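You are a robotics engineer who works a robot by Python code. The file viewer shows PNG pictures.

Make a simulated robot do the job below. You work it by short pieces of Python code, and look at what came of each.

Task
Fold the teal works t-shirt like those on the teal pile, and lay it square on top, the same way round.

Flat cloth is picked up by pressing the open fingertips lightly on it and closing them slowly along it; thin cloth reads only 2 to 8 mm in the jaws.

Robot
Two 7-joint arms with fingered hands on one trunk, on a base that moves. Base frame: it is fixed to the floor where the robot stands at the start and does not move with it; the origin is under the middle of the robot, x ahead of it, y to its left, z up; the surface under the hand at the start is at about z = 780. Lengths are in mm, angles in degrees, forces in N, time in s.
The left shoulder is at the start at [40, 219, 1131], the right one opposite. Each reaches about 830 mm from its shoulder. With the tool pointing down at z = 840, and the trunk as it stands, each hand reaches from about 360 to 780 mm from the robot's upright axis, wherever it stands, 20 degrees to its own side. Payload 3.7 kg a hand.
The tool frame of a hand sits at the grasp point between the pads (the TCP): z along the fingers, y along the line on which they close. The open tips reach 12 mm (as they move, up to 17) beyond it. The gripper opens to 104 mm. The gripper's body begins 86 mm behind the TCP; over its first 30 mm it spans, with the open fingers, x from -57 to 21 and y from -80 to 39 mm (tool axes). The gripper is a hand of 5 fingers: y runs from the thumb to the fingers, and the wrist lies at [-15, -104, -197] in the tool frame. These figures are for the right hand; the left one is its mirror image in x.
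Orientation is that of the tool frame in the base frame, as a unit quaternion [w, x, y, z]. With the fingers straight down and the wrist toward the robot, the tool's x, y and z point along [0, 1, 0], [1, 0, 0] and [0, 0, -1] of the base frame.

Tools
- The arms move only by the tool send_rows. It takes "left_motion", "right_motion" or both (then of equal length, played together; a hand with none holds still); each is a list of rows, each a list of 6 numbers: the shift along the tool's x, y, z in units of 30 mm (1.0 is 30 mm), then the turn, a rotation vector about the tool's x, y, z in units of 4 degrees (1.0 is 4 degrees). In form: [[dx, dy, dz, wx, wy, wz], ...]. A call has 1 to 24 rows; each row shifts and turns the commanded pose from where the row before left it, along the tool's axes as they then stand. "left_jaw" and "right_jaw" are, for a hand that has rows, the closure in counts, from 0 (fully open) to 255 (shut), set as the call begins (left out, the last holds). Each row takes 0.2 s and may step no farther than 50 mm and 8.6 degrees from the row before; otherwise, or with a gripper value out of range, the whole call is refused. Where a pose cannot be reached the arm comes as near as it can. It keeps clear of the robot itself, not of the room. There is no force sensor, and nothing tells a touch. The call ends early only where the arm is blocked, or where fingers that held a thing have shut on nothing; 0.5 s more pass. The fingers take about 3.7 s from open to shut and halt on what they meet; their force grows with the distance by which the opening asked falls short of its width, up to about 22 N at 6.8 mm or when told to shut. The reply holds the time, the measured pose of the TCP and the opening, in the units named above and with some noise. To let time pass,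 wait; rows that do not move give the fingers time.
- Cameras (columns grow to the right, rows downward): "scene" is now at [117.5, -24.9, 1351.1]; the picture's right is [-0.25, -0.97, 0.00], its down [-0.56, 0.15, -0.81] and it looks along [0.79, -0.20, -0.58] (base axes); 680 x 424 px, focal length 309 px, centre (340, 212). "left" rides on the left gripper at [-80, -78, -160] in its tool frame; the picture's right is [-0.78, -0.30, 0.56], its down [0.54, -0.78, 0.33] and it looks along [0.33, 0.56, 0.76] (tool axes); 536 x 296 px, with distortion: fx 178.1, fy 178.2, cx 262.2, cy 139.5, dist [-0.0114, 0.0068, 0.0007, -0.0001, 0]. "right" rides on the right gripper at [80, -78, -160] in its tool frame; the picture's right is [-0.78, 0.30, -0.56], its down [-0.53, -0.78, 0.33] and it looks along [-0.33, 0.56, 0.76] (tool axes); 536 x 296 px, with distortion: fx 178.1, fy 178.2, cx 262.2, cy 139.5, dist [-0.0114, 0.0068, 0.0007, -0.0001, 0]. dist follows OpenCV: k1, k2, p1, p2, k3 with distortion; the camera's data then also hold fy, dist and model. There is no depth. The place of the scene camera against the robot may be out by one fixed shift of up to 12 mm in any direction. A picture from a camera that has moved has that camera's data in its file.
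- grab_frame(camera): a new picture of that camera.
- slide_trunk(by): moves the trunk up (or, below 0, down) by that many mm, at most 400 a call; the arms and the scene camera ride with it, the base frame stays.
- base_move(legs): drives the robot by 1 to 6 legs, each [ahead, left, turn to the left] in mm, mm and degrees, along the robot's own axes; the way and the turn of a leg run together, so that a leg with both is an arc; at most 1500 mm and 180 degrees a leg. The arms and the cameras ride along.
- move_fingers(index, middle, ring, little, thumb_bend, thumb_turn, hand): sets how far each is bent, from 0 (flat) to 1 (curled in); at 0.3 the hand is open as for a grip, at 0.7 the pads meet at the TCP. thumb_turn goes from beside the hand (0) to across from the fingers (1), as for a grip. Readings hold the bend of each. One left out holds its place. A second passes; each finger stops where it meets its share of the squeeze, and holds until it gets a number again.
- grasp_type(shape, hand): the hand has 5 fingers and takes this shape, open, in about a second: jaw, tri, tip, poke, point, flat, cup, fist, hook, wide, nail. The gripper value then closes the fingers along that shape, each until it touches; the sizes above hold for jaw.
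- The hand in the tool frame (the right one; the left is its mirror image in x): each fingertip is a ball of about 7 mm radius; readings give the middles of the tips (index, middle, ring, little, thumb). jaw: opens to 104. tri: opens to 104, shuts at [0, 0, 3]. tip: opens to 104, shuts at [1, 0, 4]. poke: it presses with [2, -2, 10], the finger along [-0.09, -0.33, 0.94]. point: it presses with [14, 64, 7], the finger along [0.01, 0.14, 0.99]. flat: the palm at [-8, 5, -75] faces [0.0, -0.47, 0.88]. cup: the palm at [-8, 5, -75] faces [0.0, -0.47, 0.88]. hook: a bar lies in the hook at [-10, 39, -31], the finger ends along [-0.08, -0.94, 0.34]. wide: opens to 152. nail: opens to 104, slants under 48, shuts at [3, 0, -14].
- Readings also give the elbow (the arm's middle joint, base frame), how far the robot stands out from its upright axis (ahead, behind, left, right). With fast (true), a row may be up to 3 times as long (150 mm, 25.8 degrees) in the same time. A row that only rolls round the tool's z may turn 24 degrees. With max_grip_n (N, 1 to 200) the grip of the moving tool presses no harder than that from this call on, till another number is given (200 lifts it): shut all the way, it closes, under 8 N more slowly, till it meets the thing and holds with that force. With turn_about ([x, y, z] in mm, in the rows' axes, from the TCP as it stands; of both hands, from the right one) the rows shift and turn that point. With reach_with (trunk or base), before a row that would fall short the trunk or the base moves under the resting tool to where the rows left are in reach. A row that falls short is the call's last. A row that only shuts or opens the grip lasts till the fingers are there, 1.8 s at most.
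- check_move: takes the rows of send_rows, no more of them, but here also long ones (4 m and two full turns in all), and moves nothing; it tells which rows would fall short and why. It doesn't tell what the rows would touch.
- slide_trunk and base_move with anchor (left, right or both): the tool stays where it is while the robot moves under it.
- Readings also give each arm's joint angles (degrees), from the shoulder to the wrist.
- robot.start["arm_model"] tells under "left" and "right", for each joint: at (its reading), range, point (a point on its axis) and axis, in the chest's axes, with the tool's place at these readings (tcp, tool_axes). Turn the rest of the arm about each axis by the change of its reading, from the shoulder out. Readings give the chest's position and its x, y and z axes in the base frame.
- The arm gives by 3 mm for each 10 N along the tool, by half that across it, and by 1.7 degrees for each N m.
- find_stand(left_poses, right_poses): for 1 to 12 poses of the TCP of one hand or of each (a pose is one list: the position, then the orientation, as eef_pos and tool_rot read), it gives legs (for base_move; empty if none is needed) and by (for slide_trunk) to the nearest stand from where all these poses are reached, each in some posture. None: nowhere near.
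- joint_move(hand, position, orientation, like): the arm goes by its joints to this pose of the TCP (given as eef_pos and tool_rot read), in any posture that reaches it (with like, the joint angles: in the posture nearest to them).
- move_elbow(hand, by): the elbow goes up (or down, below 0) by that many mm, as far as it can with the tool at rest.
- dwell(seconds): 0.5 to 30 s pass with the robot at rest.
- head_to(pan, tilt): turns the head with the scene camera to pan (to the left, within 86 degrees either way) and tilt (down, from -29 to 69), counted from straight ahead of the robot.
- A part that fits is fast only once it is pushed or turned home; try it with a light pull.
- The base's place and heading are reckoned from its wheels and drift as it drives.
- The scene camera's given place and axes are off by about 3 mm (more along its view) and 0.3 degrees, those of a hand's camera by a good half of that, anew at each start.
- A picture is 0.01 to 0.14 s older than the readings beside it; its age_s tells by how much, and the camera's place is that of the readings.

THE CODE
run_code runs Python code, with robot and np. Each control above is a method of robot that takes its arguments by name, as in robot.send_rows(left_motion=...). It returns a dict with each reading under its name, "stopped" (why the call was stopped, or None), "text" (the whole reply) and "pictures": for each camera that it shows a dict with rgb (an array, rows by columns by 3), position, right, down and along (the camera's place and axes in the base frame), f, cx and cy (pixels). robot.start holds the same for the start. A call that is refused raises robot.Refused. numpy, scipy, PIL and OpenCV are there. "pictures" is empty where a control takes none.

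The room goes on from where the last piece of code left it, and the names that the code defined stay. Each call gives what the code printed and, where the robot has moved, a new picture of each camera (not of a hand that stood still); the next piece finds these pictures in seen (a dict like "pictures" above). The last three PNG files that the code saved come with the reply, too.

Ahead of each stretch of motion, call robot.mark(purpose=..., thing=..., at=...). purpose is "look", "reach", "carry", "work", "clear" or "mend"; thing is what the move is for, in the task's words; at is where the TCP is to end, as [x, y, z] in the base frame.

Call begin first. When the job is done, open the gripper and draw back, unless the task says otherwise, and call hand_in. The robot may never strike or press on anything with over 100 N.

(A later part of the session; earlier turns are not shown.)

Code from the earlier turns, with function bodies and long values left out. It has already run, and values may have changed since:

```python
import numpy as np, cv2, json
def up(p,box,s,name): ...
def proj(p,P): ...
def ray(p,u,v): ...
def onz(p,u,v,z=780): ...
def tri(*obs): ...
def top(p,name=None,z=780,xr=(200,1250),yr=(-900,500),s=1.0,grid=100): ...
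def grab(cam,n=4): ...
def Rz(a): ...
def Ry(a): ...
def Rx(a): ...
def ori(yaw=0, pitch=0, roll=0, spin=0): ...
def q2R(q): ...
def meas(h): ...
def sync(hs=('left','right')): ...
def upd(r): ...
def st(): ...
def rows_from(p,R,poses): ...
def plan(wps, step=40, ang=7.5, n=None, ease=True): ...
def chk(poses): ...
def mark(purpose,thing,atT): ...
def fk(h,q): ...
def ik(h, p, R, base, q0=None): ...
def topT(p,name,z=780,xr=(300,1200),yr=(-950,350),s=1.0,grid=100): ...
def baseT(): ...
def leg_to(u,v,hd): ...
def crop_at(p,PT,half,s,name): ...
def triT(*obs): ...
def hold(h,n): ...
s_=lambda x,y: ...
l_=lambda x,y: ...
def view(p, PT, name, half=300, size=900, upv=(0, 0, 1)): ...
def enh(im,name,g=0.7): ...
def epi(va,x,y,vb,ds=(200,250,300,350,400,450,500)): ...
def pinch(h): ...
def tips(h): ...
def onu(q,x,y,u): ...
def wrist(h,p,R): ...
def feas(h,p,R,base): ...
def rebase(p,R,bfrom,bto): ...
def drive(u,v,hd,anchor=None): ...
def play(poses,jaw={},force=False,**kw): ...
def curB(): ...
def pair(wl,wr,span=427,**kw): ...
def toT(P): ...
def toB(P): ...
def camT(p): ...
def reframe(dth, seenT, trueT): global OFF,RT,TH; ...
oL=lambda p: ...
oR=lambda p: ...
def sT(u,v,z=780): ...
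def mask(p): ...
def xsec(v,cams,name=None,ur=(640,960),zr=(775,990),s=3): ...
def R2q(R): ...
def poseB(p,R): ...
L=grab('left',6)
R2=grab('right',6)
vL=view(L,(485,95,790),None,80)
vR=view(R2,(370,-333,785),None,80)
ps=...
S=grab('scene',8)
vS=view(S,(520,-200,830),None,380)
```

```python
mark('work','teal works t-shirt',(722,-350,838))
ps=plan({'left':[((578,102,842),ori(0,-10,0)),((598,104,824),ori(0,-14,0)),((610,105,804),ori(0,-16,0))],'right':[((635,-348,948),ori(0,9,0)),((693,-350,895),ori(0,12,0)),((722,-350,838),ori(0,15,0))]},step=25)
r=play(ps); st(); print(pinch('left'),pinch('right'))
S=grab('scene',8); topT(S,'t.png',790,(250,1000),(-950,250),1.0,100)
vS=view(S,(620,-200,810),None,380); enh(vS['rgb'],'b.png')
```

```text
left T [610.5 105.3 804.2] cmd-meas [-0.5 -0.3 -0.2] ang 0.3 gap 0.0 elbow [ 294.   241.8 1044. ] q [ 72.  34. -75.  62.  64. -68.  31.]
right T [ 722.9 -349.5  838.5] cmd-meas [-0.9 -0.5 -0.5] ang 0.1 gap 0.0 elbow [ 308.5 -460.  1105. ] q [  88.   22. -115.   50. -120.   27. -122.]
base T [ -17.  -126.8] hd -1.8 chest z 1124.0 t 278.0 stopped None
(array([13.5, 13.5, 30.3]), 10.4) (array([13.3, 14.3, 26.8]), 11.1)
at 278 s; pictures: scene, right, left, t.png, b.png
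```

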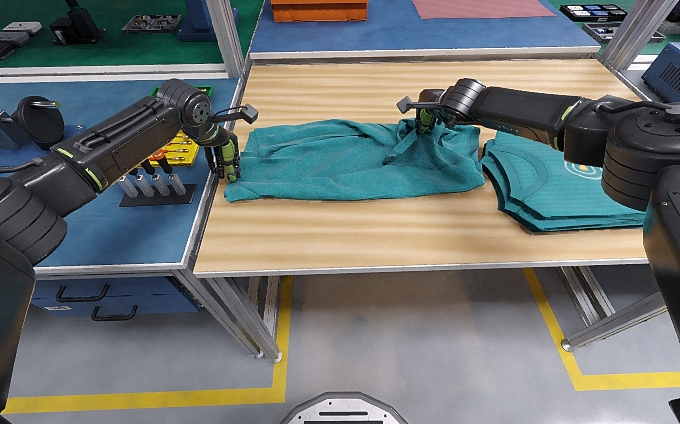

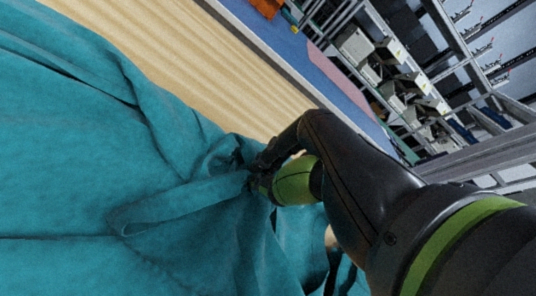

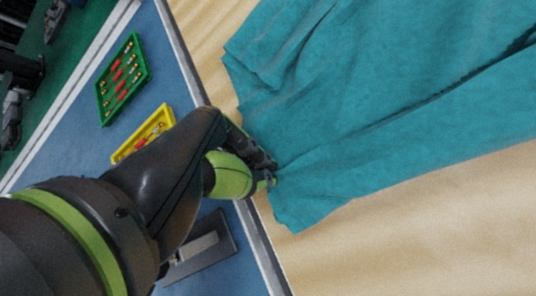

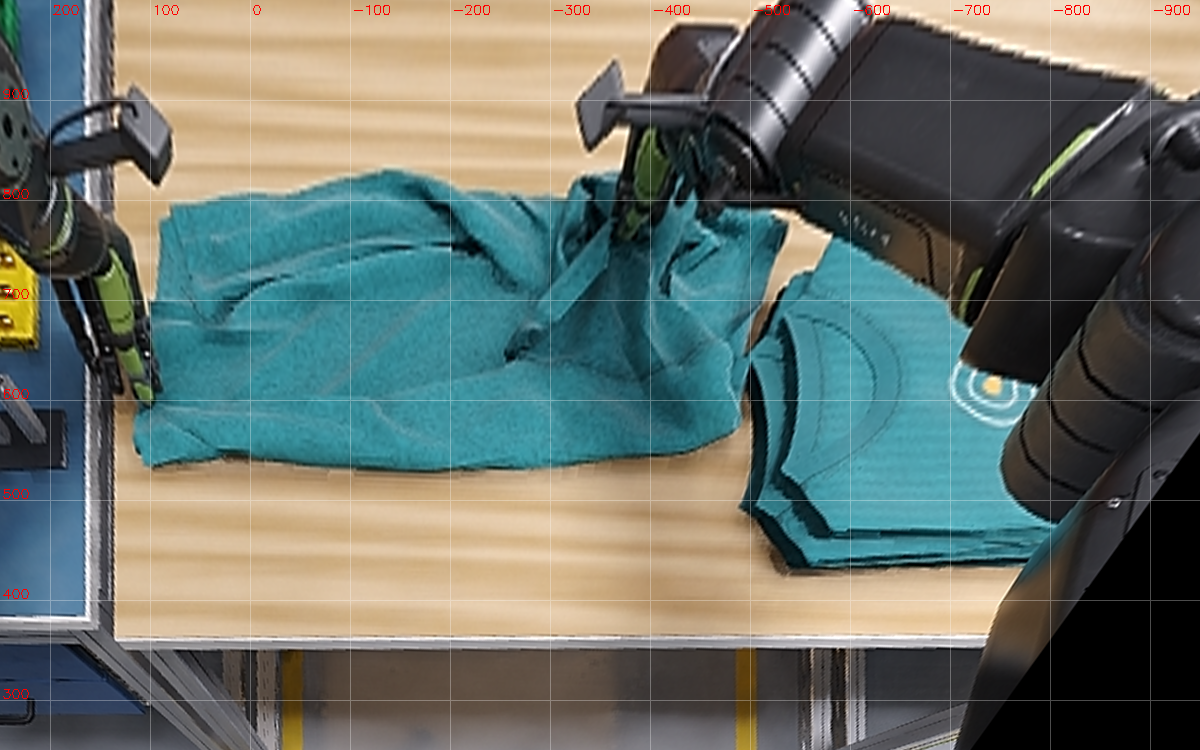

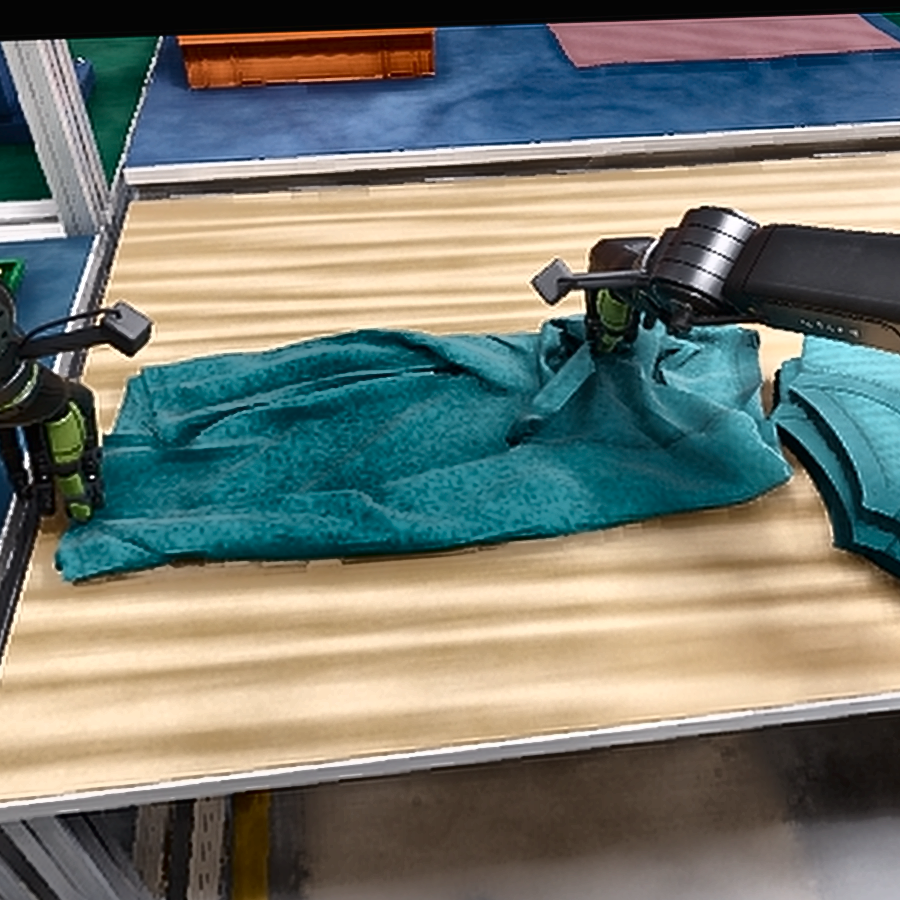

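```python
mark('clear','teal works t-shirt',(560,-470,950))
ps=plan({'left':[((614,105,809),ori(0,-10,0))],'right':[((724,-352,832),ori(0,13,0))]},n=5,ease=False)
r=play(ps,jaw={'left':150,'right':150}); print(pinch('left'),pinch('right'))
ps=plan({'left':[((614,103,850),None),((560,20,945),ori(-15,0,0))],'right':[((718,-356,885),None),((560,-470,955),ori(0,5,0))]},step=35)
r=play(ps); st()
S=grab('scene',8); R2=grab('right',8); topT(S,'t.png',795,(250,1000),(-950,250),1.0,100)
vS=view(S,(670,-420,810),None,190); enh(vS['rgb'],'b.png')
vR=view(R2,(670,-420,810),None,190); enh(vR['rgb'],'c.png')
```

```text
(array([58.5, 58.3, 63.5]), 57.7) (array([58.6, 59. , 64.1]), 58.2)
left T [559.8  20.6 945.5] cmd-meas [ 0.2 -0.6 -0.5] ang 0.3 gap 43.5 elbow [ 275.8  284.  1088. ] q [ 80.  43. -72.  97.  60. -72.  40.]
right T [ 560.2 -469.7  954.3] cmd-meas [-0.2 -0.3  0.7] ang 0.2 gap 43.0 elbow [ 176.2 -614.  1186.8] q [ 113.   58. -118.   94. -106.   46. -136.]
base T [ -17.  -126.8] hd -1.8 chest z 1124.6 t 282.4 stopped None
at 282 s; pictures: scene, right, left, t.png, b.png, c.png
```

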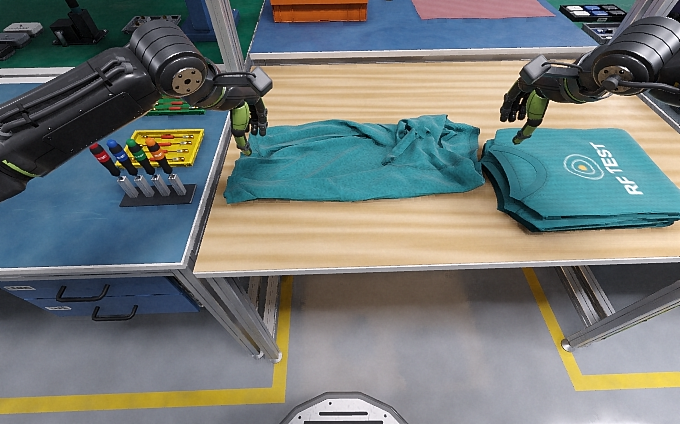

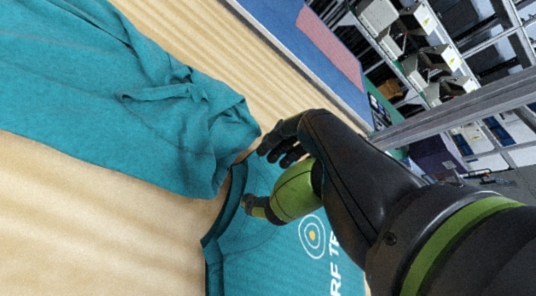

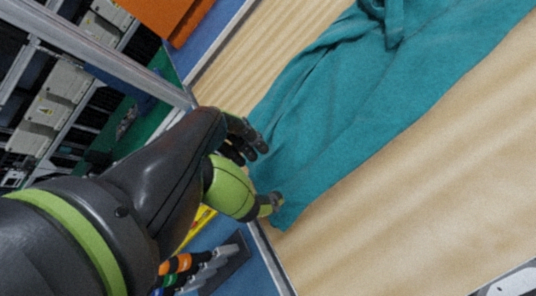

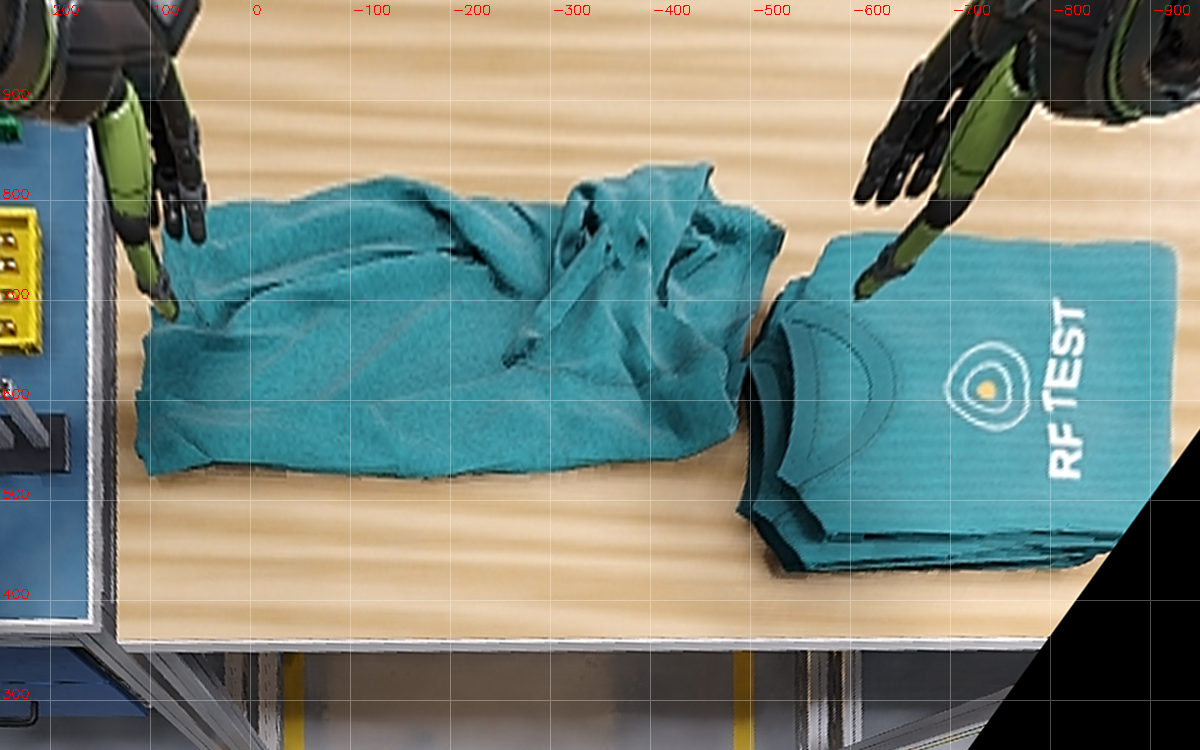

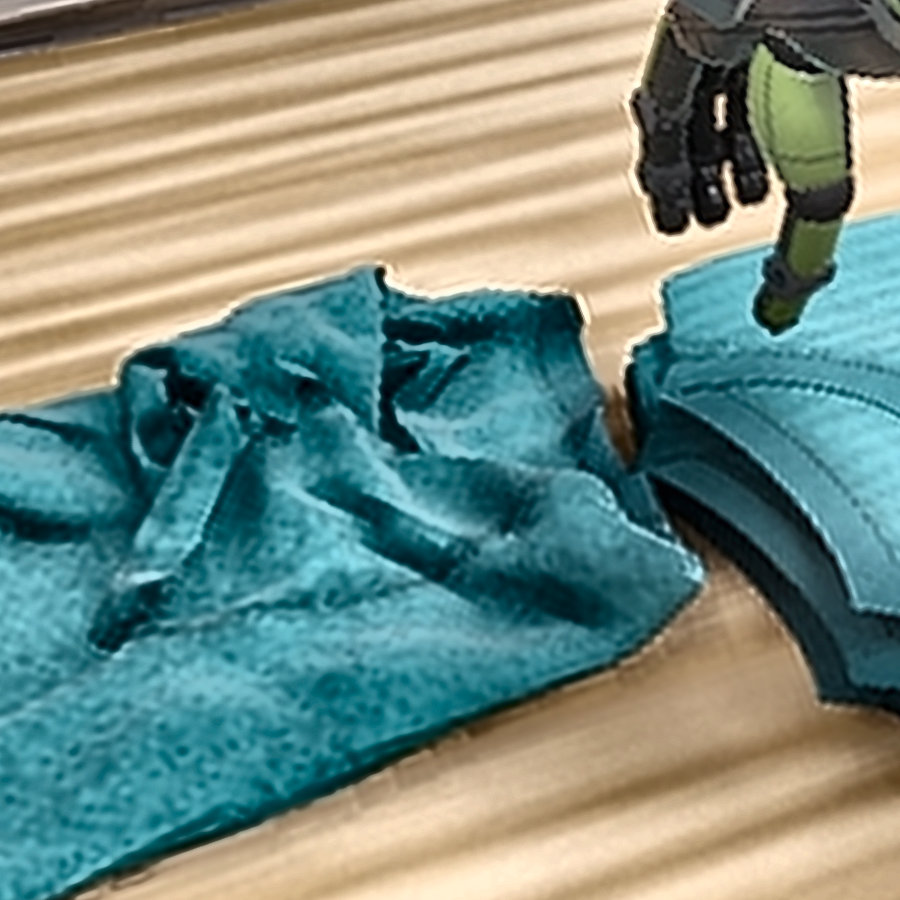

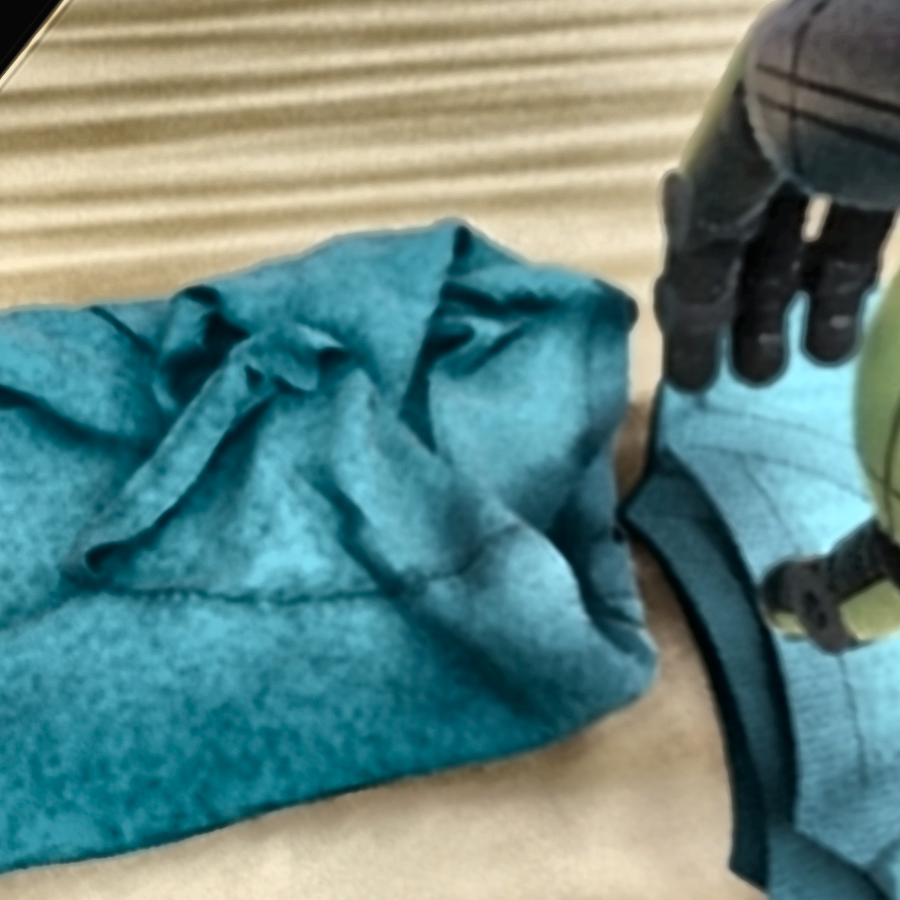

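```python
pts={'near corner':((703,578),(655,668)),'far neck':((577,298),(634,306)),'peak':((380,268),(457,222)),'near sh tip':((590,474),(520,520)),'near edge':((620,660),(550,742)),'cuff under':((98,645),(90,565)),'sleeve far':((135,352),(195,290))}
for k,(a,b) in pts.items(): print(k,tri((vS,*a),(vR,*b)))
qL=np.array([70,50,-80,105,35,-65,65.]); qR=np.array([90,50,-110,120,-140,60,-100.])
def tst(B,Lp,Rp):
    print(B)
    for h,P,q0 in (('left',Lp,qL),('right',Rp,qR)):
        for p,R in P:
            q,e,el=ik(h,p,R,B,q0); print('  ',h,p,q.round(),e,el.round())
for B in [(160,-380,-2,1124),(160,-330,-12,1150)]:
    tst(B,[((795,-440,798),ori(-25,0,8)),((800,-380,1130),ori(-25,25,0))],[((560,-455,795),ori(0,3,0)),((545,-380,1130),ori(0,15,0))])
for B in [(160,-130,-2,1124),(160,-60,-2,1150)]:
    tst(B,[((800,-130,1100),ori(-25,25,0)),((800,20,820),ori(-15,0,-20))],[((545,-130,1100),ori(0,15,0)),((545,20,820),ori(10,0,-20))])
```

```text
near corner (array([ 570.5, -484.2,  792.1]), [0.5, 0.5])
far neck (array([ 722.9, -510.8,  828.4]), [0.9, 0.9])
peak (array([ 791. , -442.6,  825.6]), [0.9, 0.9])
near sh tip (array([ 612.2, -444.3,  833.9]), [9.0, 9.0])
near edge (array([ 553.6, -438.8,  780.2]), [1.5, 1.5])
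cuff under (array([ 660.8, -258.6,  771.6]), [1.1, 1.1])
sleeve far (array([ 762.9, -316.3,  831.3]), [2.8, 2.8])
(160, -380, -2, 1124)
   left (795, -440, 798) [ 72.   2. -84.  55.  44. -57.  37.] 0.0 [ 508. -180. 1031.]
   left (800, -380, 1130) [ 94.  25. -70.  85.  54. -62.  41.] 0.0 [ 503.  -56. 1154.]
   right (560, -455, 795) [  79.   30. -109.  126. -152.   84.  -75.] 0.0 [ 462. -752. 1064.]
   right (545, -380, 1130) [ 126.   17.  -86.  122. -103.   96.  -78.] 0.0 [ 434. -684. 1310.]
(160, -330, -12, 1150)
   left (795, -440, 798) [ 70.   8. -85.  58.  40. -58.  46.] 0.0 [ 540. -160. 1045.]
   left (800, -380, 1130) [ 92.  32. -72.  94.  47. -67.  51.] 0.0 [ 546.  -30. 1167.]
   right (560, -455, 795) [  77.   29. -110.  119. -156.   73.  -84.] 0.0 [ 394. -744. 1078.]
   right (545, -380, 1130) [ 122.   19.  -87.  125. -109.   89.  -83.] 0.0 [ 389. -687. 1313.]
(160, -130, -2, 1124)
   left (800, -130, 1100) [ 92.  26. -72.  88.  51. -60.  43.] 0.0 [ 502.  200. 1140.]
   left (800, 20, 820) [ 62.  36. -64.  68.  75. -49.  17.] 0.0 [ 451.  252. 1009.]
   right (545, -130, 1100) [ 123.   17.  -88.  125. -107.   96.  -75.] 0.0 [ 446. -431. 1294.]
   right (545, 20, 820) [  75.  -20. -100.   83. -140.  103.  -96.] 0.0 [ 475. -233. 1048.]
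(160, -60, -2, 1150)
   left (800, -130, 1100) [ 90.  16. -75.  82.  44. -60.  50.] 0.0 [ 518.  214. 1158.]
   left (800, 20, 820) [ 63.  28. -69.  66.  69. -45.  26.] 0.0 [ 469.  283. 1026.]
   right (545, -130, 1100) [ 121.   31.  -91.  136. -111.   94.  -77.] 0.0 [ 427. -434. 1295.]
   right (545, 20, 820) [  82.  -10. -110.   97. -135.   97.  -85.] 0.0 [ 497. -217. 1100.]
at 282 s; pictures: none, as the robot has not moved
```

```python
mark('reach','teal works t-shirt',(737,-233,945))
r=drive(158,-375,-1.8); st()
S=grab('scene',8); L=grab('left',8); R2=grab('right',8)
topT(S,'t.png',780,(250,1000),(-1100,250),0.9,100)
vS=view(S,(680,-450,810),None,170); enh(vS['rgb'],'b.png')
vL=view(L,(720,-440,810),None,170); enh(vL['rgb'],'c.png')
```

```text
left T [ 729.  -239.9  945.4] cmd-meas [0. 0. 0.] ang 0.0 gap 43.5 elbow [ 448.5   28.  1088. ] q [ 80.  43. -72.  97.  60. -73.  41.]
right T [ 722.7 -729.4  954.5] cmd-meas [0. 0. 0.] ang 0.0 gap 43.0 elbow [ 337.  -867.9 1186.9] q [ 113.   58. -118.   94. -107.   46. -136.]
base T [ 146.7 -380.8] hd -2.7 chest z 1124.6 t 285.1 stopped None
at 285 s; pictures: scene, right, left, t.png, b.png, c.png
```

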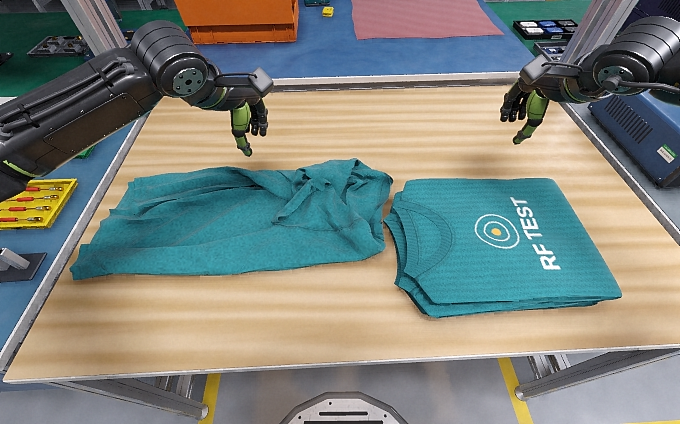

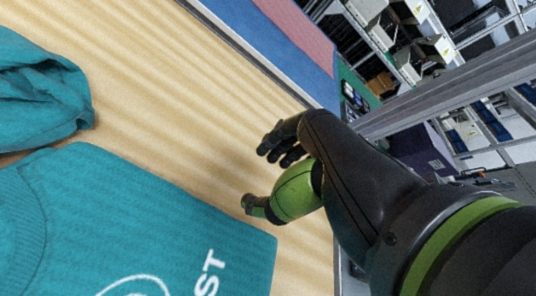

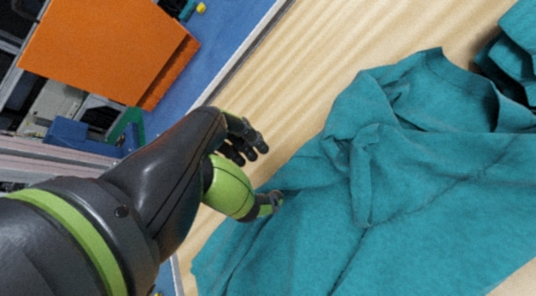

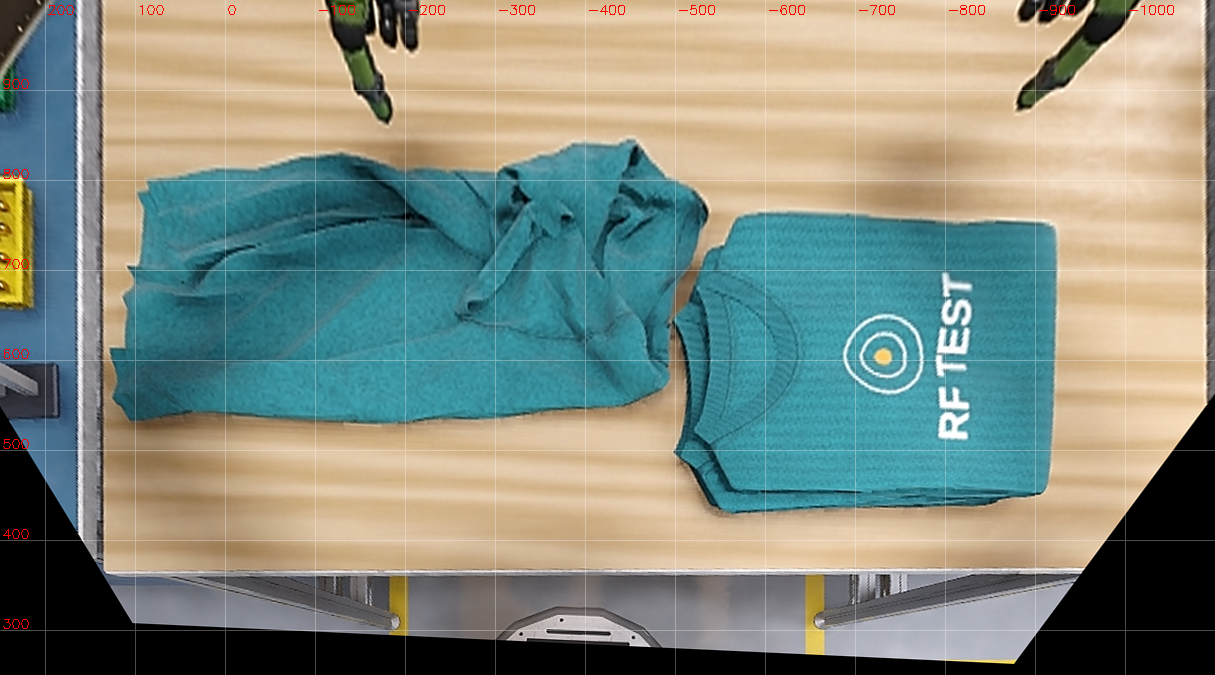

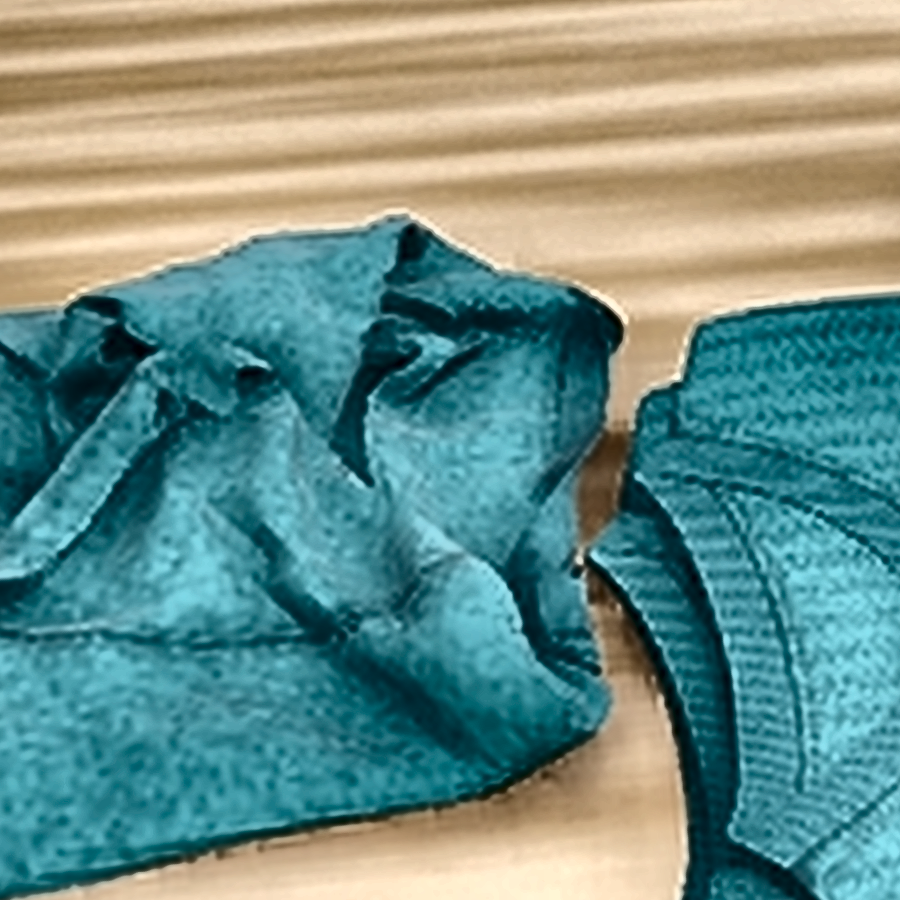

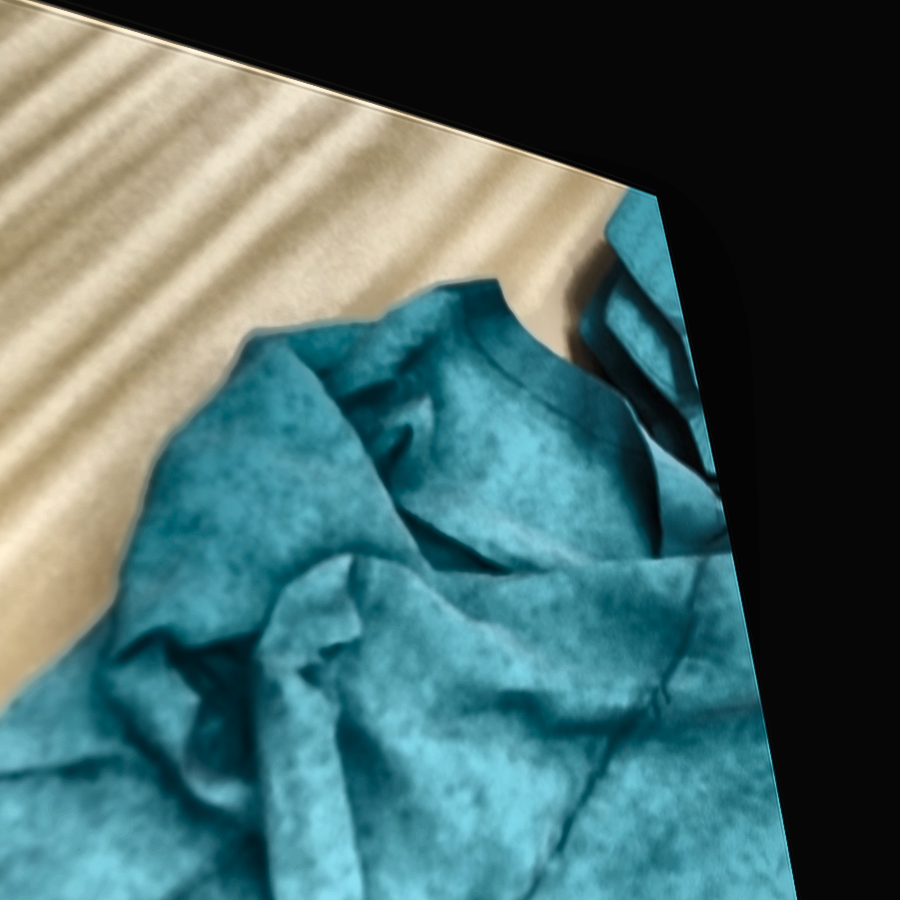

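```python
vR=view(R2,(760,-470,810),None,130); enh(vR['rgb'],'a.png')
print(tri((vS,400,218),(vL,250,334)), tri((vS,578,290),(vL,497,282)), tri((vS,625,330),(vL,497,282)),tri((vS,250,240),(vL,165,445)))
print(onz(vS,600,725,790),onz(vS,490,793,785),onz(vS,608,695,795))
```

```text
(array([ 825. , -450.1,  797.8]), [0.6, 0.6]) (array([ 740.1, -509.7,  825.7]), [1.3, 1.3]) (array([ 752.5, -535.3,  789.1]), [0.8, 0.8]) (array([ 815.2, -385.8,  804.5]), [2.3, 2.3])
[ 565.3 -485.3  790. ] [ 547.6 -443.8  785. ] [ 573.8 -489.6  795. ]
at 285 s; pictures: a.png
```

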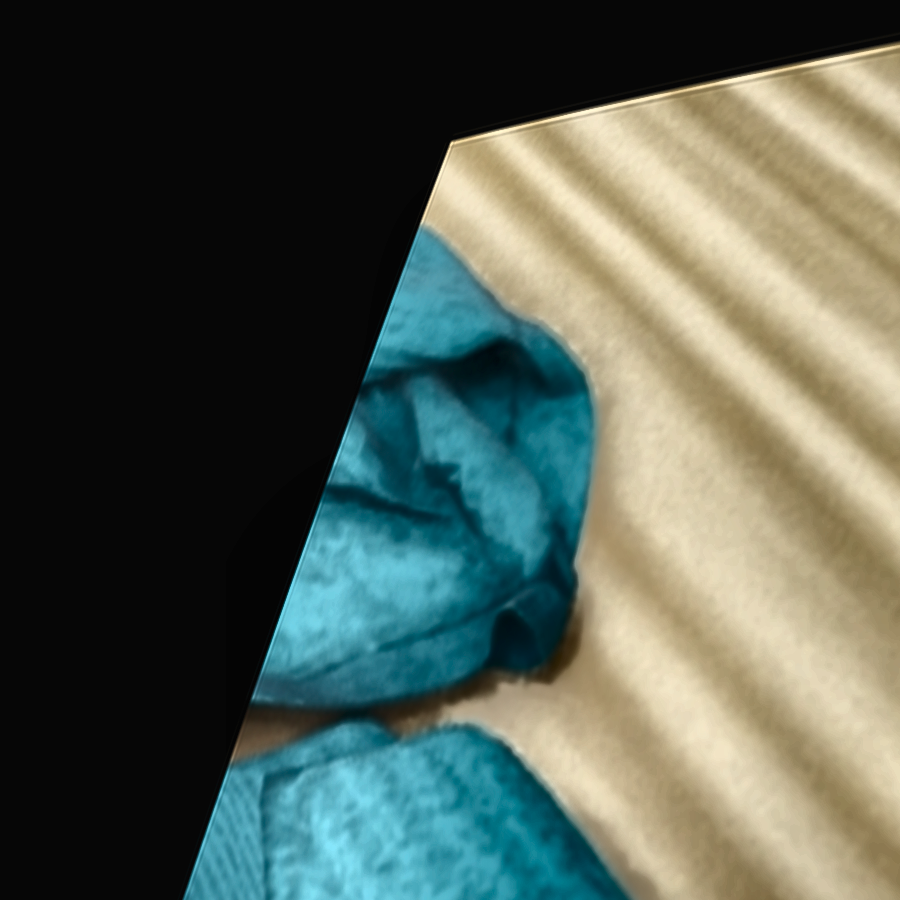

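```python
mark('reach','teal works t-shirt',(558,-456,793))
ps=plan({'left':[((785,-390,915),None),((804,-448,858),ori(-28,0,0))],'right':[((600,-520,915),None),((558,-456,858),ori(10,5,0))]},step=42)
r=play(ps,jaw={'left':130,'right':130}); st()
L=grab('left',8); R2=grab('right',8)
vL=view(L,(800,-448,800),None,100); vR=view(R2,(560,-456,795),None,100)
for v,h,dz,nm in ((vL,'left',61,'a.png'),(vR,'right',65,'b.png')):
    im=v['rgb'].copy()
    for t in tips(h):
        u=proj(v,t-[0,0,dz]); cv2.circle(im,(int(u[0]),int(u[1])),10,(255,0,0),2)
    enh(im,nm)
```

```text
left T [ 804.3 -447.7  858.2] cmd-meas [-0.3 -0.3 -0.2] ang 0.1 gap 49.8 elbow [ 507.  -178.5 1056. ] q [ 76.   3. -76.  51.  56. -57.  25.]
right T [ 558.8 -455.4  857.2] cmd-meas [-0.8 -0.6  0.8] ang 0.3 gap 50.5 elbow [ 448.4 -762.3 1158. ] q [  98.   31. -117.  130. -145.   72.  -77.]
base T [ 146.6 -380.8] hd -2.7 chest z 1125.4 t 288.0 stopped None
at 288 s; pictures: scene, right, left, a.png, b.png
```

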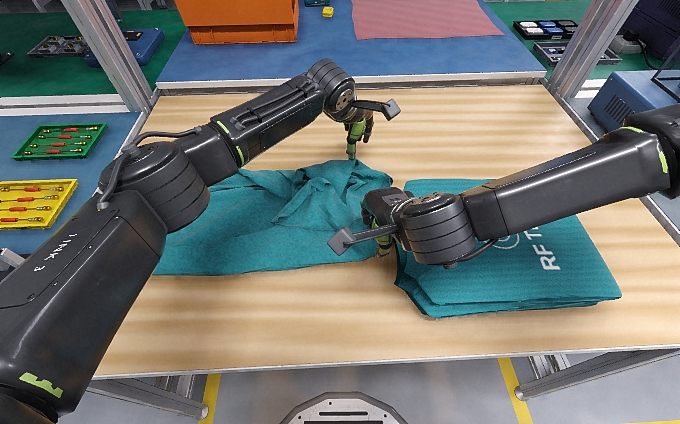

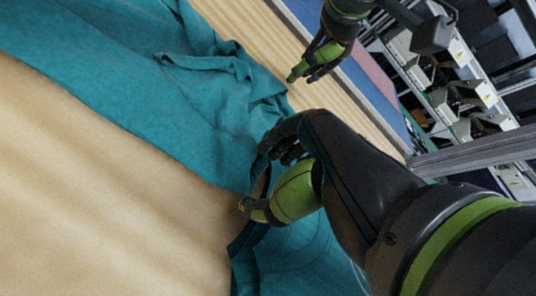

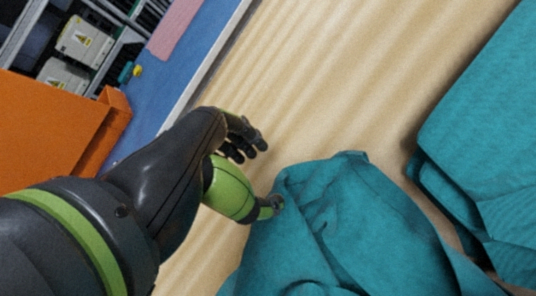

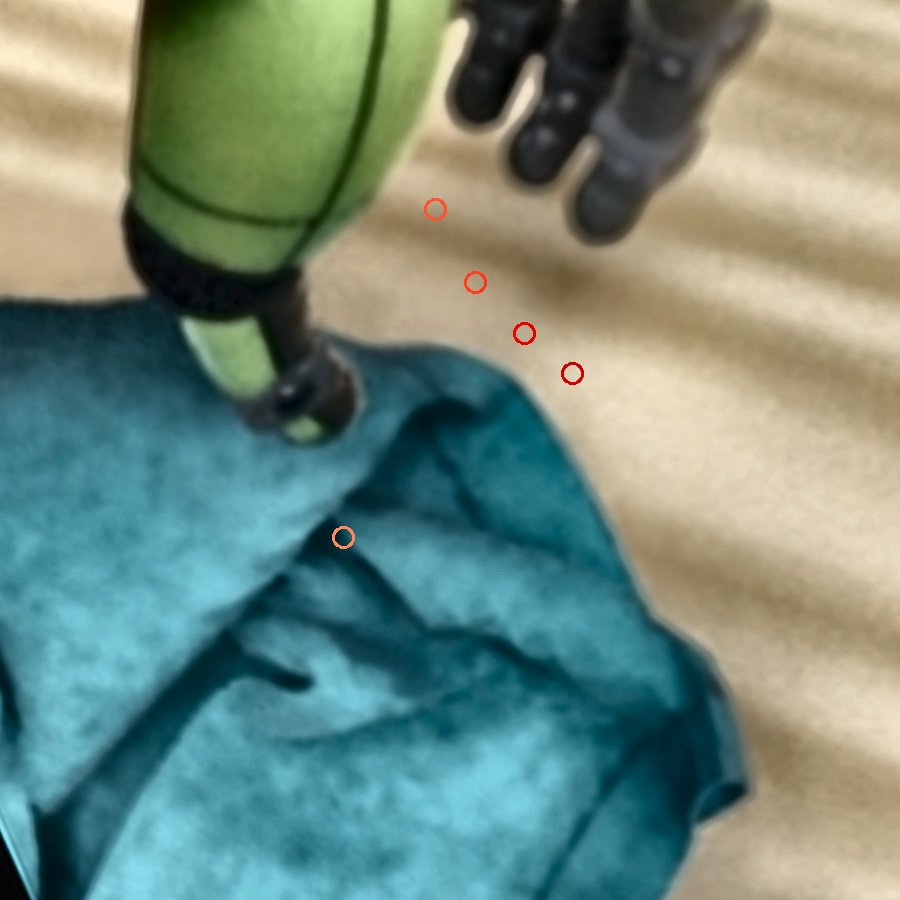

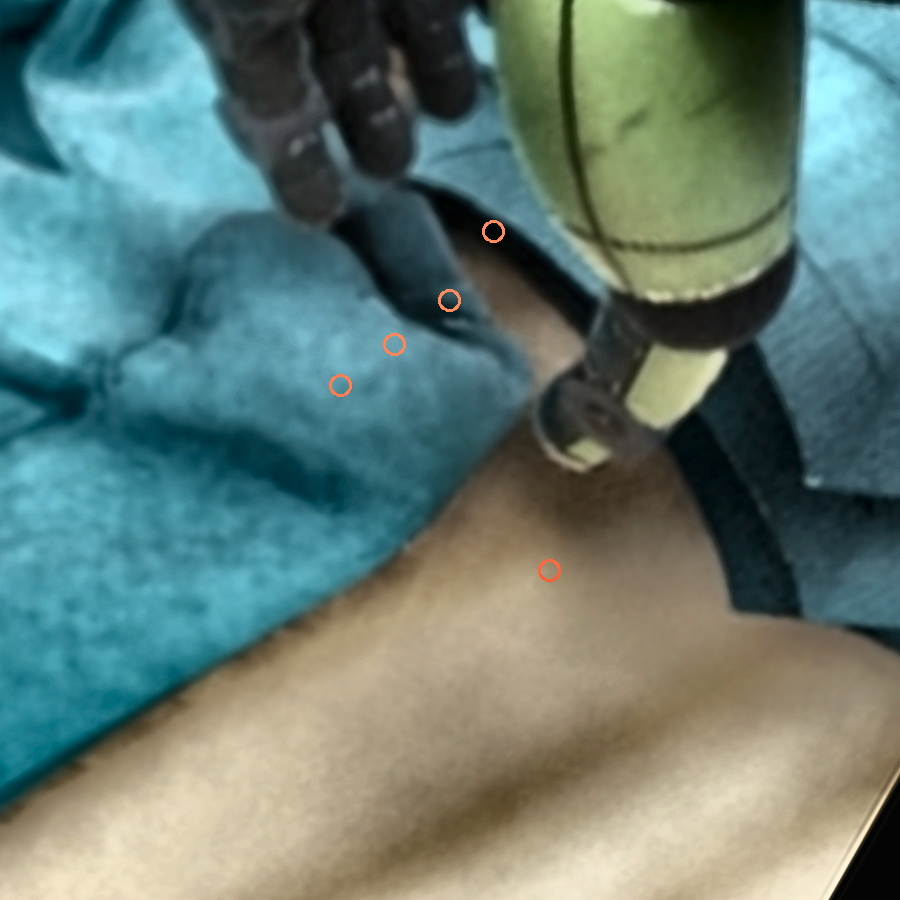

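```python
ps=plan({'left':[((803,-446,797),None)],'right':[((562,-458,793),None)]},step=22)
r=play(ps); st(); print(tips('left')); print(tips('right'))
ps=plan({'left':[((797,-443,796),None)],'right':[((571,-457,792.5),None)]},n=9,ease=False)
ps={h:p+[p[-1]]*3 for h,p in ps.items()}
r=play(ps,jaw={'left':255,'right':255}); st(); print(pinch('left'),pinch('right'))
L=grab('left',6); R2=grab('right',6)
vL=view(L,(800,-448,800),None,100); vR=view(R2,(560,-456,795),None,100); enh(vL['rgb'],'a.png'); enh(vR['rgb'],'b.png')
```

```text
left T [ 802.3 -445.9  798.3] cmd-meas [ 0.7 -0.1 -1.3] ang 0.3 gap 49.8 elbow [ 500.  -187.6 1030. ] q [ 72.   2. -79.  46.  56. -50.  24.]
right T [ 564.4 -456.2  800.2] cmd-meas [-2.4 -1.8 -7.2] ang 2.1 gap 50.8 elbow [ 456.  -751.1 1118. ] q [  91.   29. -122.  125. -156.   71.  -74.]
base T [ 146.6 -380.8] hd -2.7 chest z 1122.2 t 289.3 stopped None
[[ 828.9 -466.4  795.2]
 [ 836.9 -452.5  794. ]
 [ 844.2 -437.5  798.7]
 [ 853.1 -424.2  810.5]
 [ 773.1 -429.8  794.8]]
[[ 595.4 -445.   800.4]
 [ 599.2 -461.8  800.2]
 [ 600.8 -478.1  804.7]
 [ 607.9 -491.7  818. ]
 [ 532.5 -461.7  794.5]]
left T [ 796.7 -442.4  797.8] cmd-meas [ 0.3 -0.6 -1.8] ang 0.0 gap 0.0 elbow [ 499.8 -179.2 1028. ] q [ 72.   3. -79.  49.  55. -51.  25.]
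right T [ 576.  -453.3  801.8] cmd-meas [-5.  -3.7 -9.3] ang 2.3 gap 0.0 elbow [ 458.3 -747.5 1120.9] q [  92.   28. -121.  123. -154.   69.  -75.]
base T [ 146.7 -380.8] hd -2.7 chest z 1122.4 t 292.4 stopped None
(array([15.6, 17.2, 28.4]), 13.8) (array([17.2, 20.2, 34.2]), 16.5)
at 293 s; pictures: scene, right, left, a.png, b.png
```

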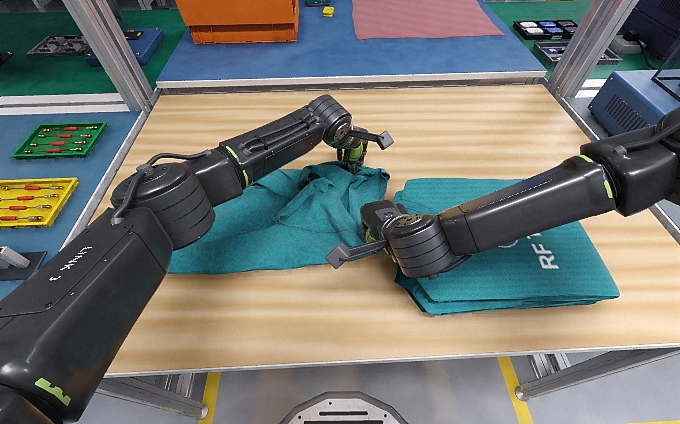

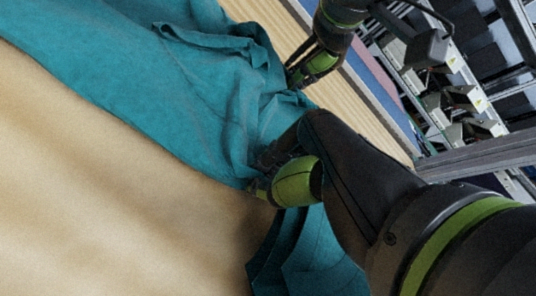

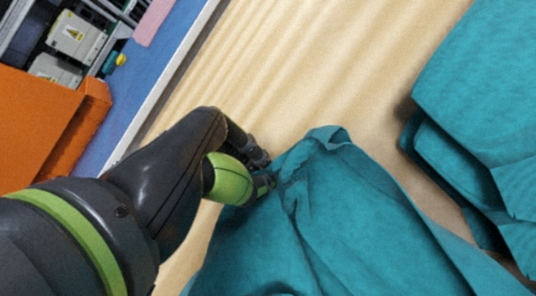

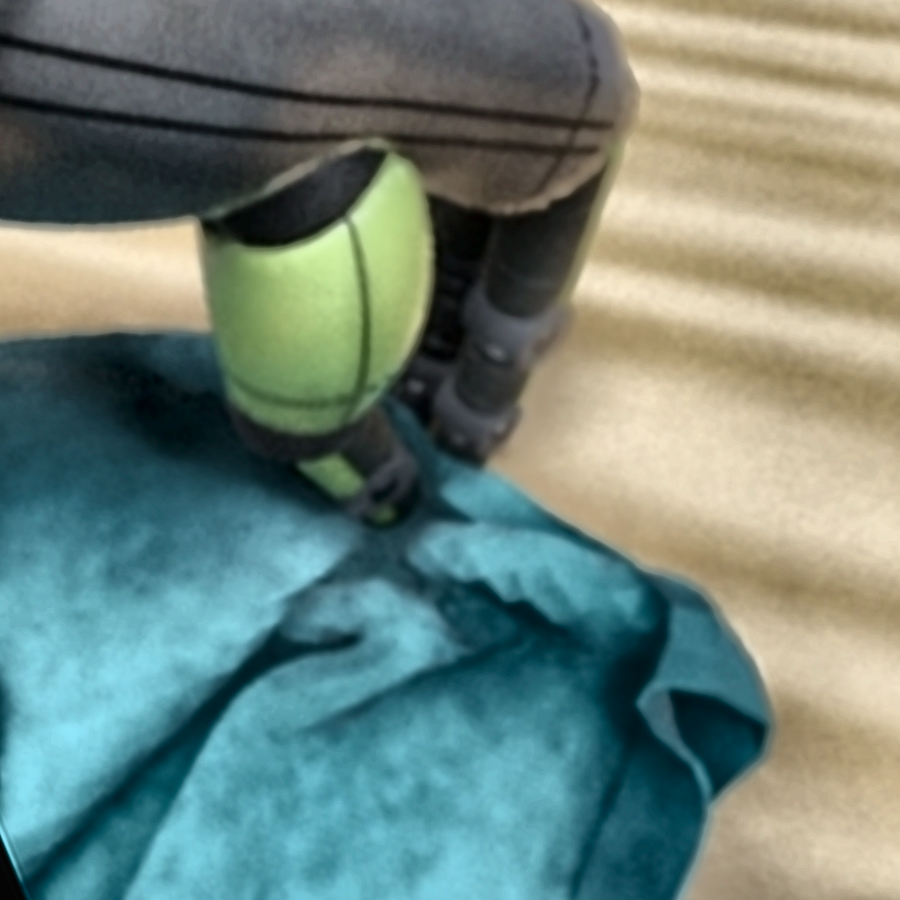

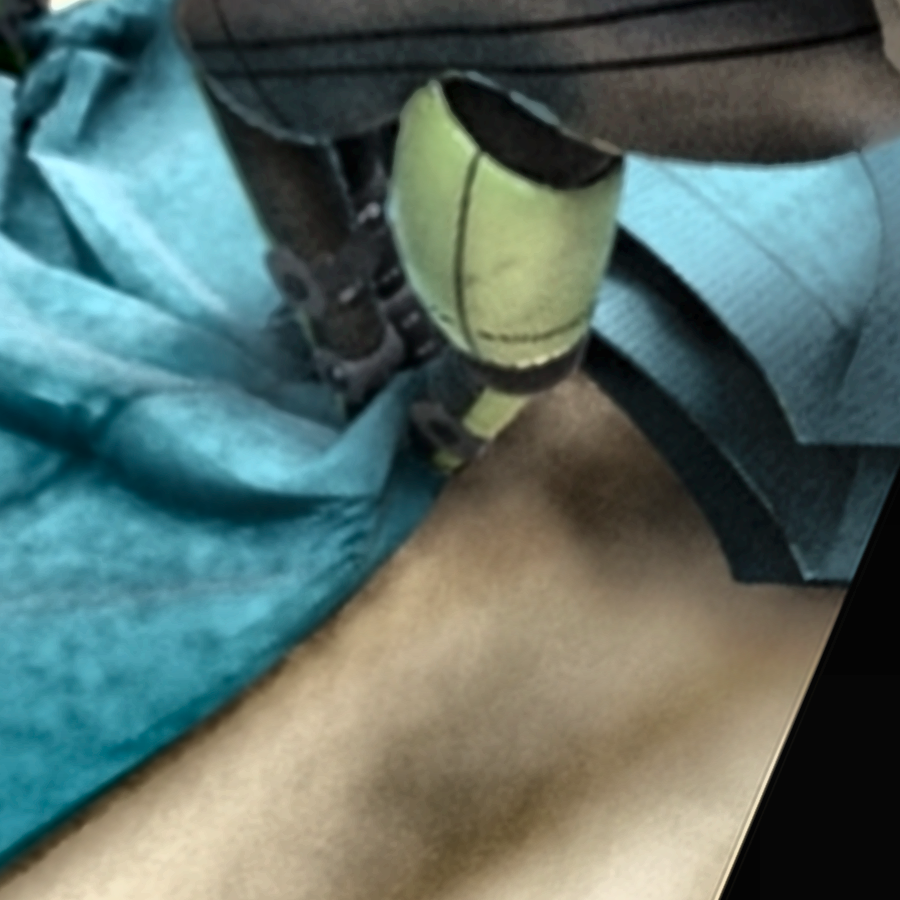

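```python
mark('work','teal works t-shirt',(548,-395,1010))
ps=plan({'left':[((797,-436,840),None),((799,-415,920),ori(-25,8,0)),((800,-395,1010),ori(-22,18,0))],'right':[((570,-448,842),None),((558,-420,920),ori(5,6,0)),((548,-395,1010),ori(0,10,0))]},step=30)
r=play(ps); st(); print(pinch('left'),pinch('right'))
S=grab('scene',6); L=grab('left',6); R2=grab('right',6)
vS=view(S,(670,-380,900),None,260); enh(vS['rgb'],'a.png')
vR=view(R2,(680,-390,920),None,200); enh(vR['rgb'],'b.png')
vL=view(L,(680,-390,920),None,200); enh(vL['rgb'],'c.png')
```

```text
left T [ 800.  -394.8 1009.8] cmd-meas [-0.  -0.2  0.2] ang 0.4 gap 0.0 elbow [ 502.7  -78.6 1099.1] q [ 84.  22. -73.  82.  46. -62.  45.]
right T [ 548.4 -393.6 1009.2] cmd-meas [-0.4 -1.4  0.8] ang 0.2 gap 0.0 elbow [ 452.7 -690.3 1254.1] q [ 116.   18.  -99.  127. -116.   89.  -71.]
base T [ 146.6 -380.8] hd -2.7 chest z 1124.0 t 295.6 stopped None
(array([15.5, 18.5, 27.9]), 14.1) (array([16. , 17.6, 29.4]), 13.6)
at 296 s; pictures: scene, right, left, a.png, b.png, c.png
```

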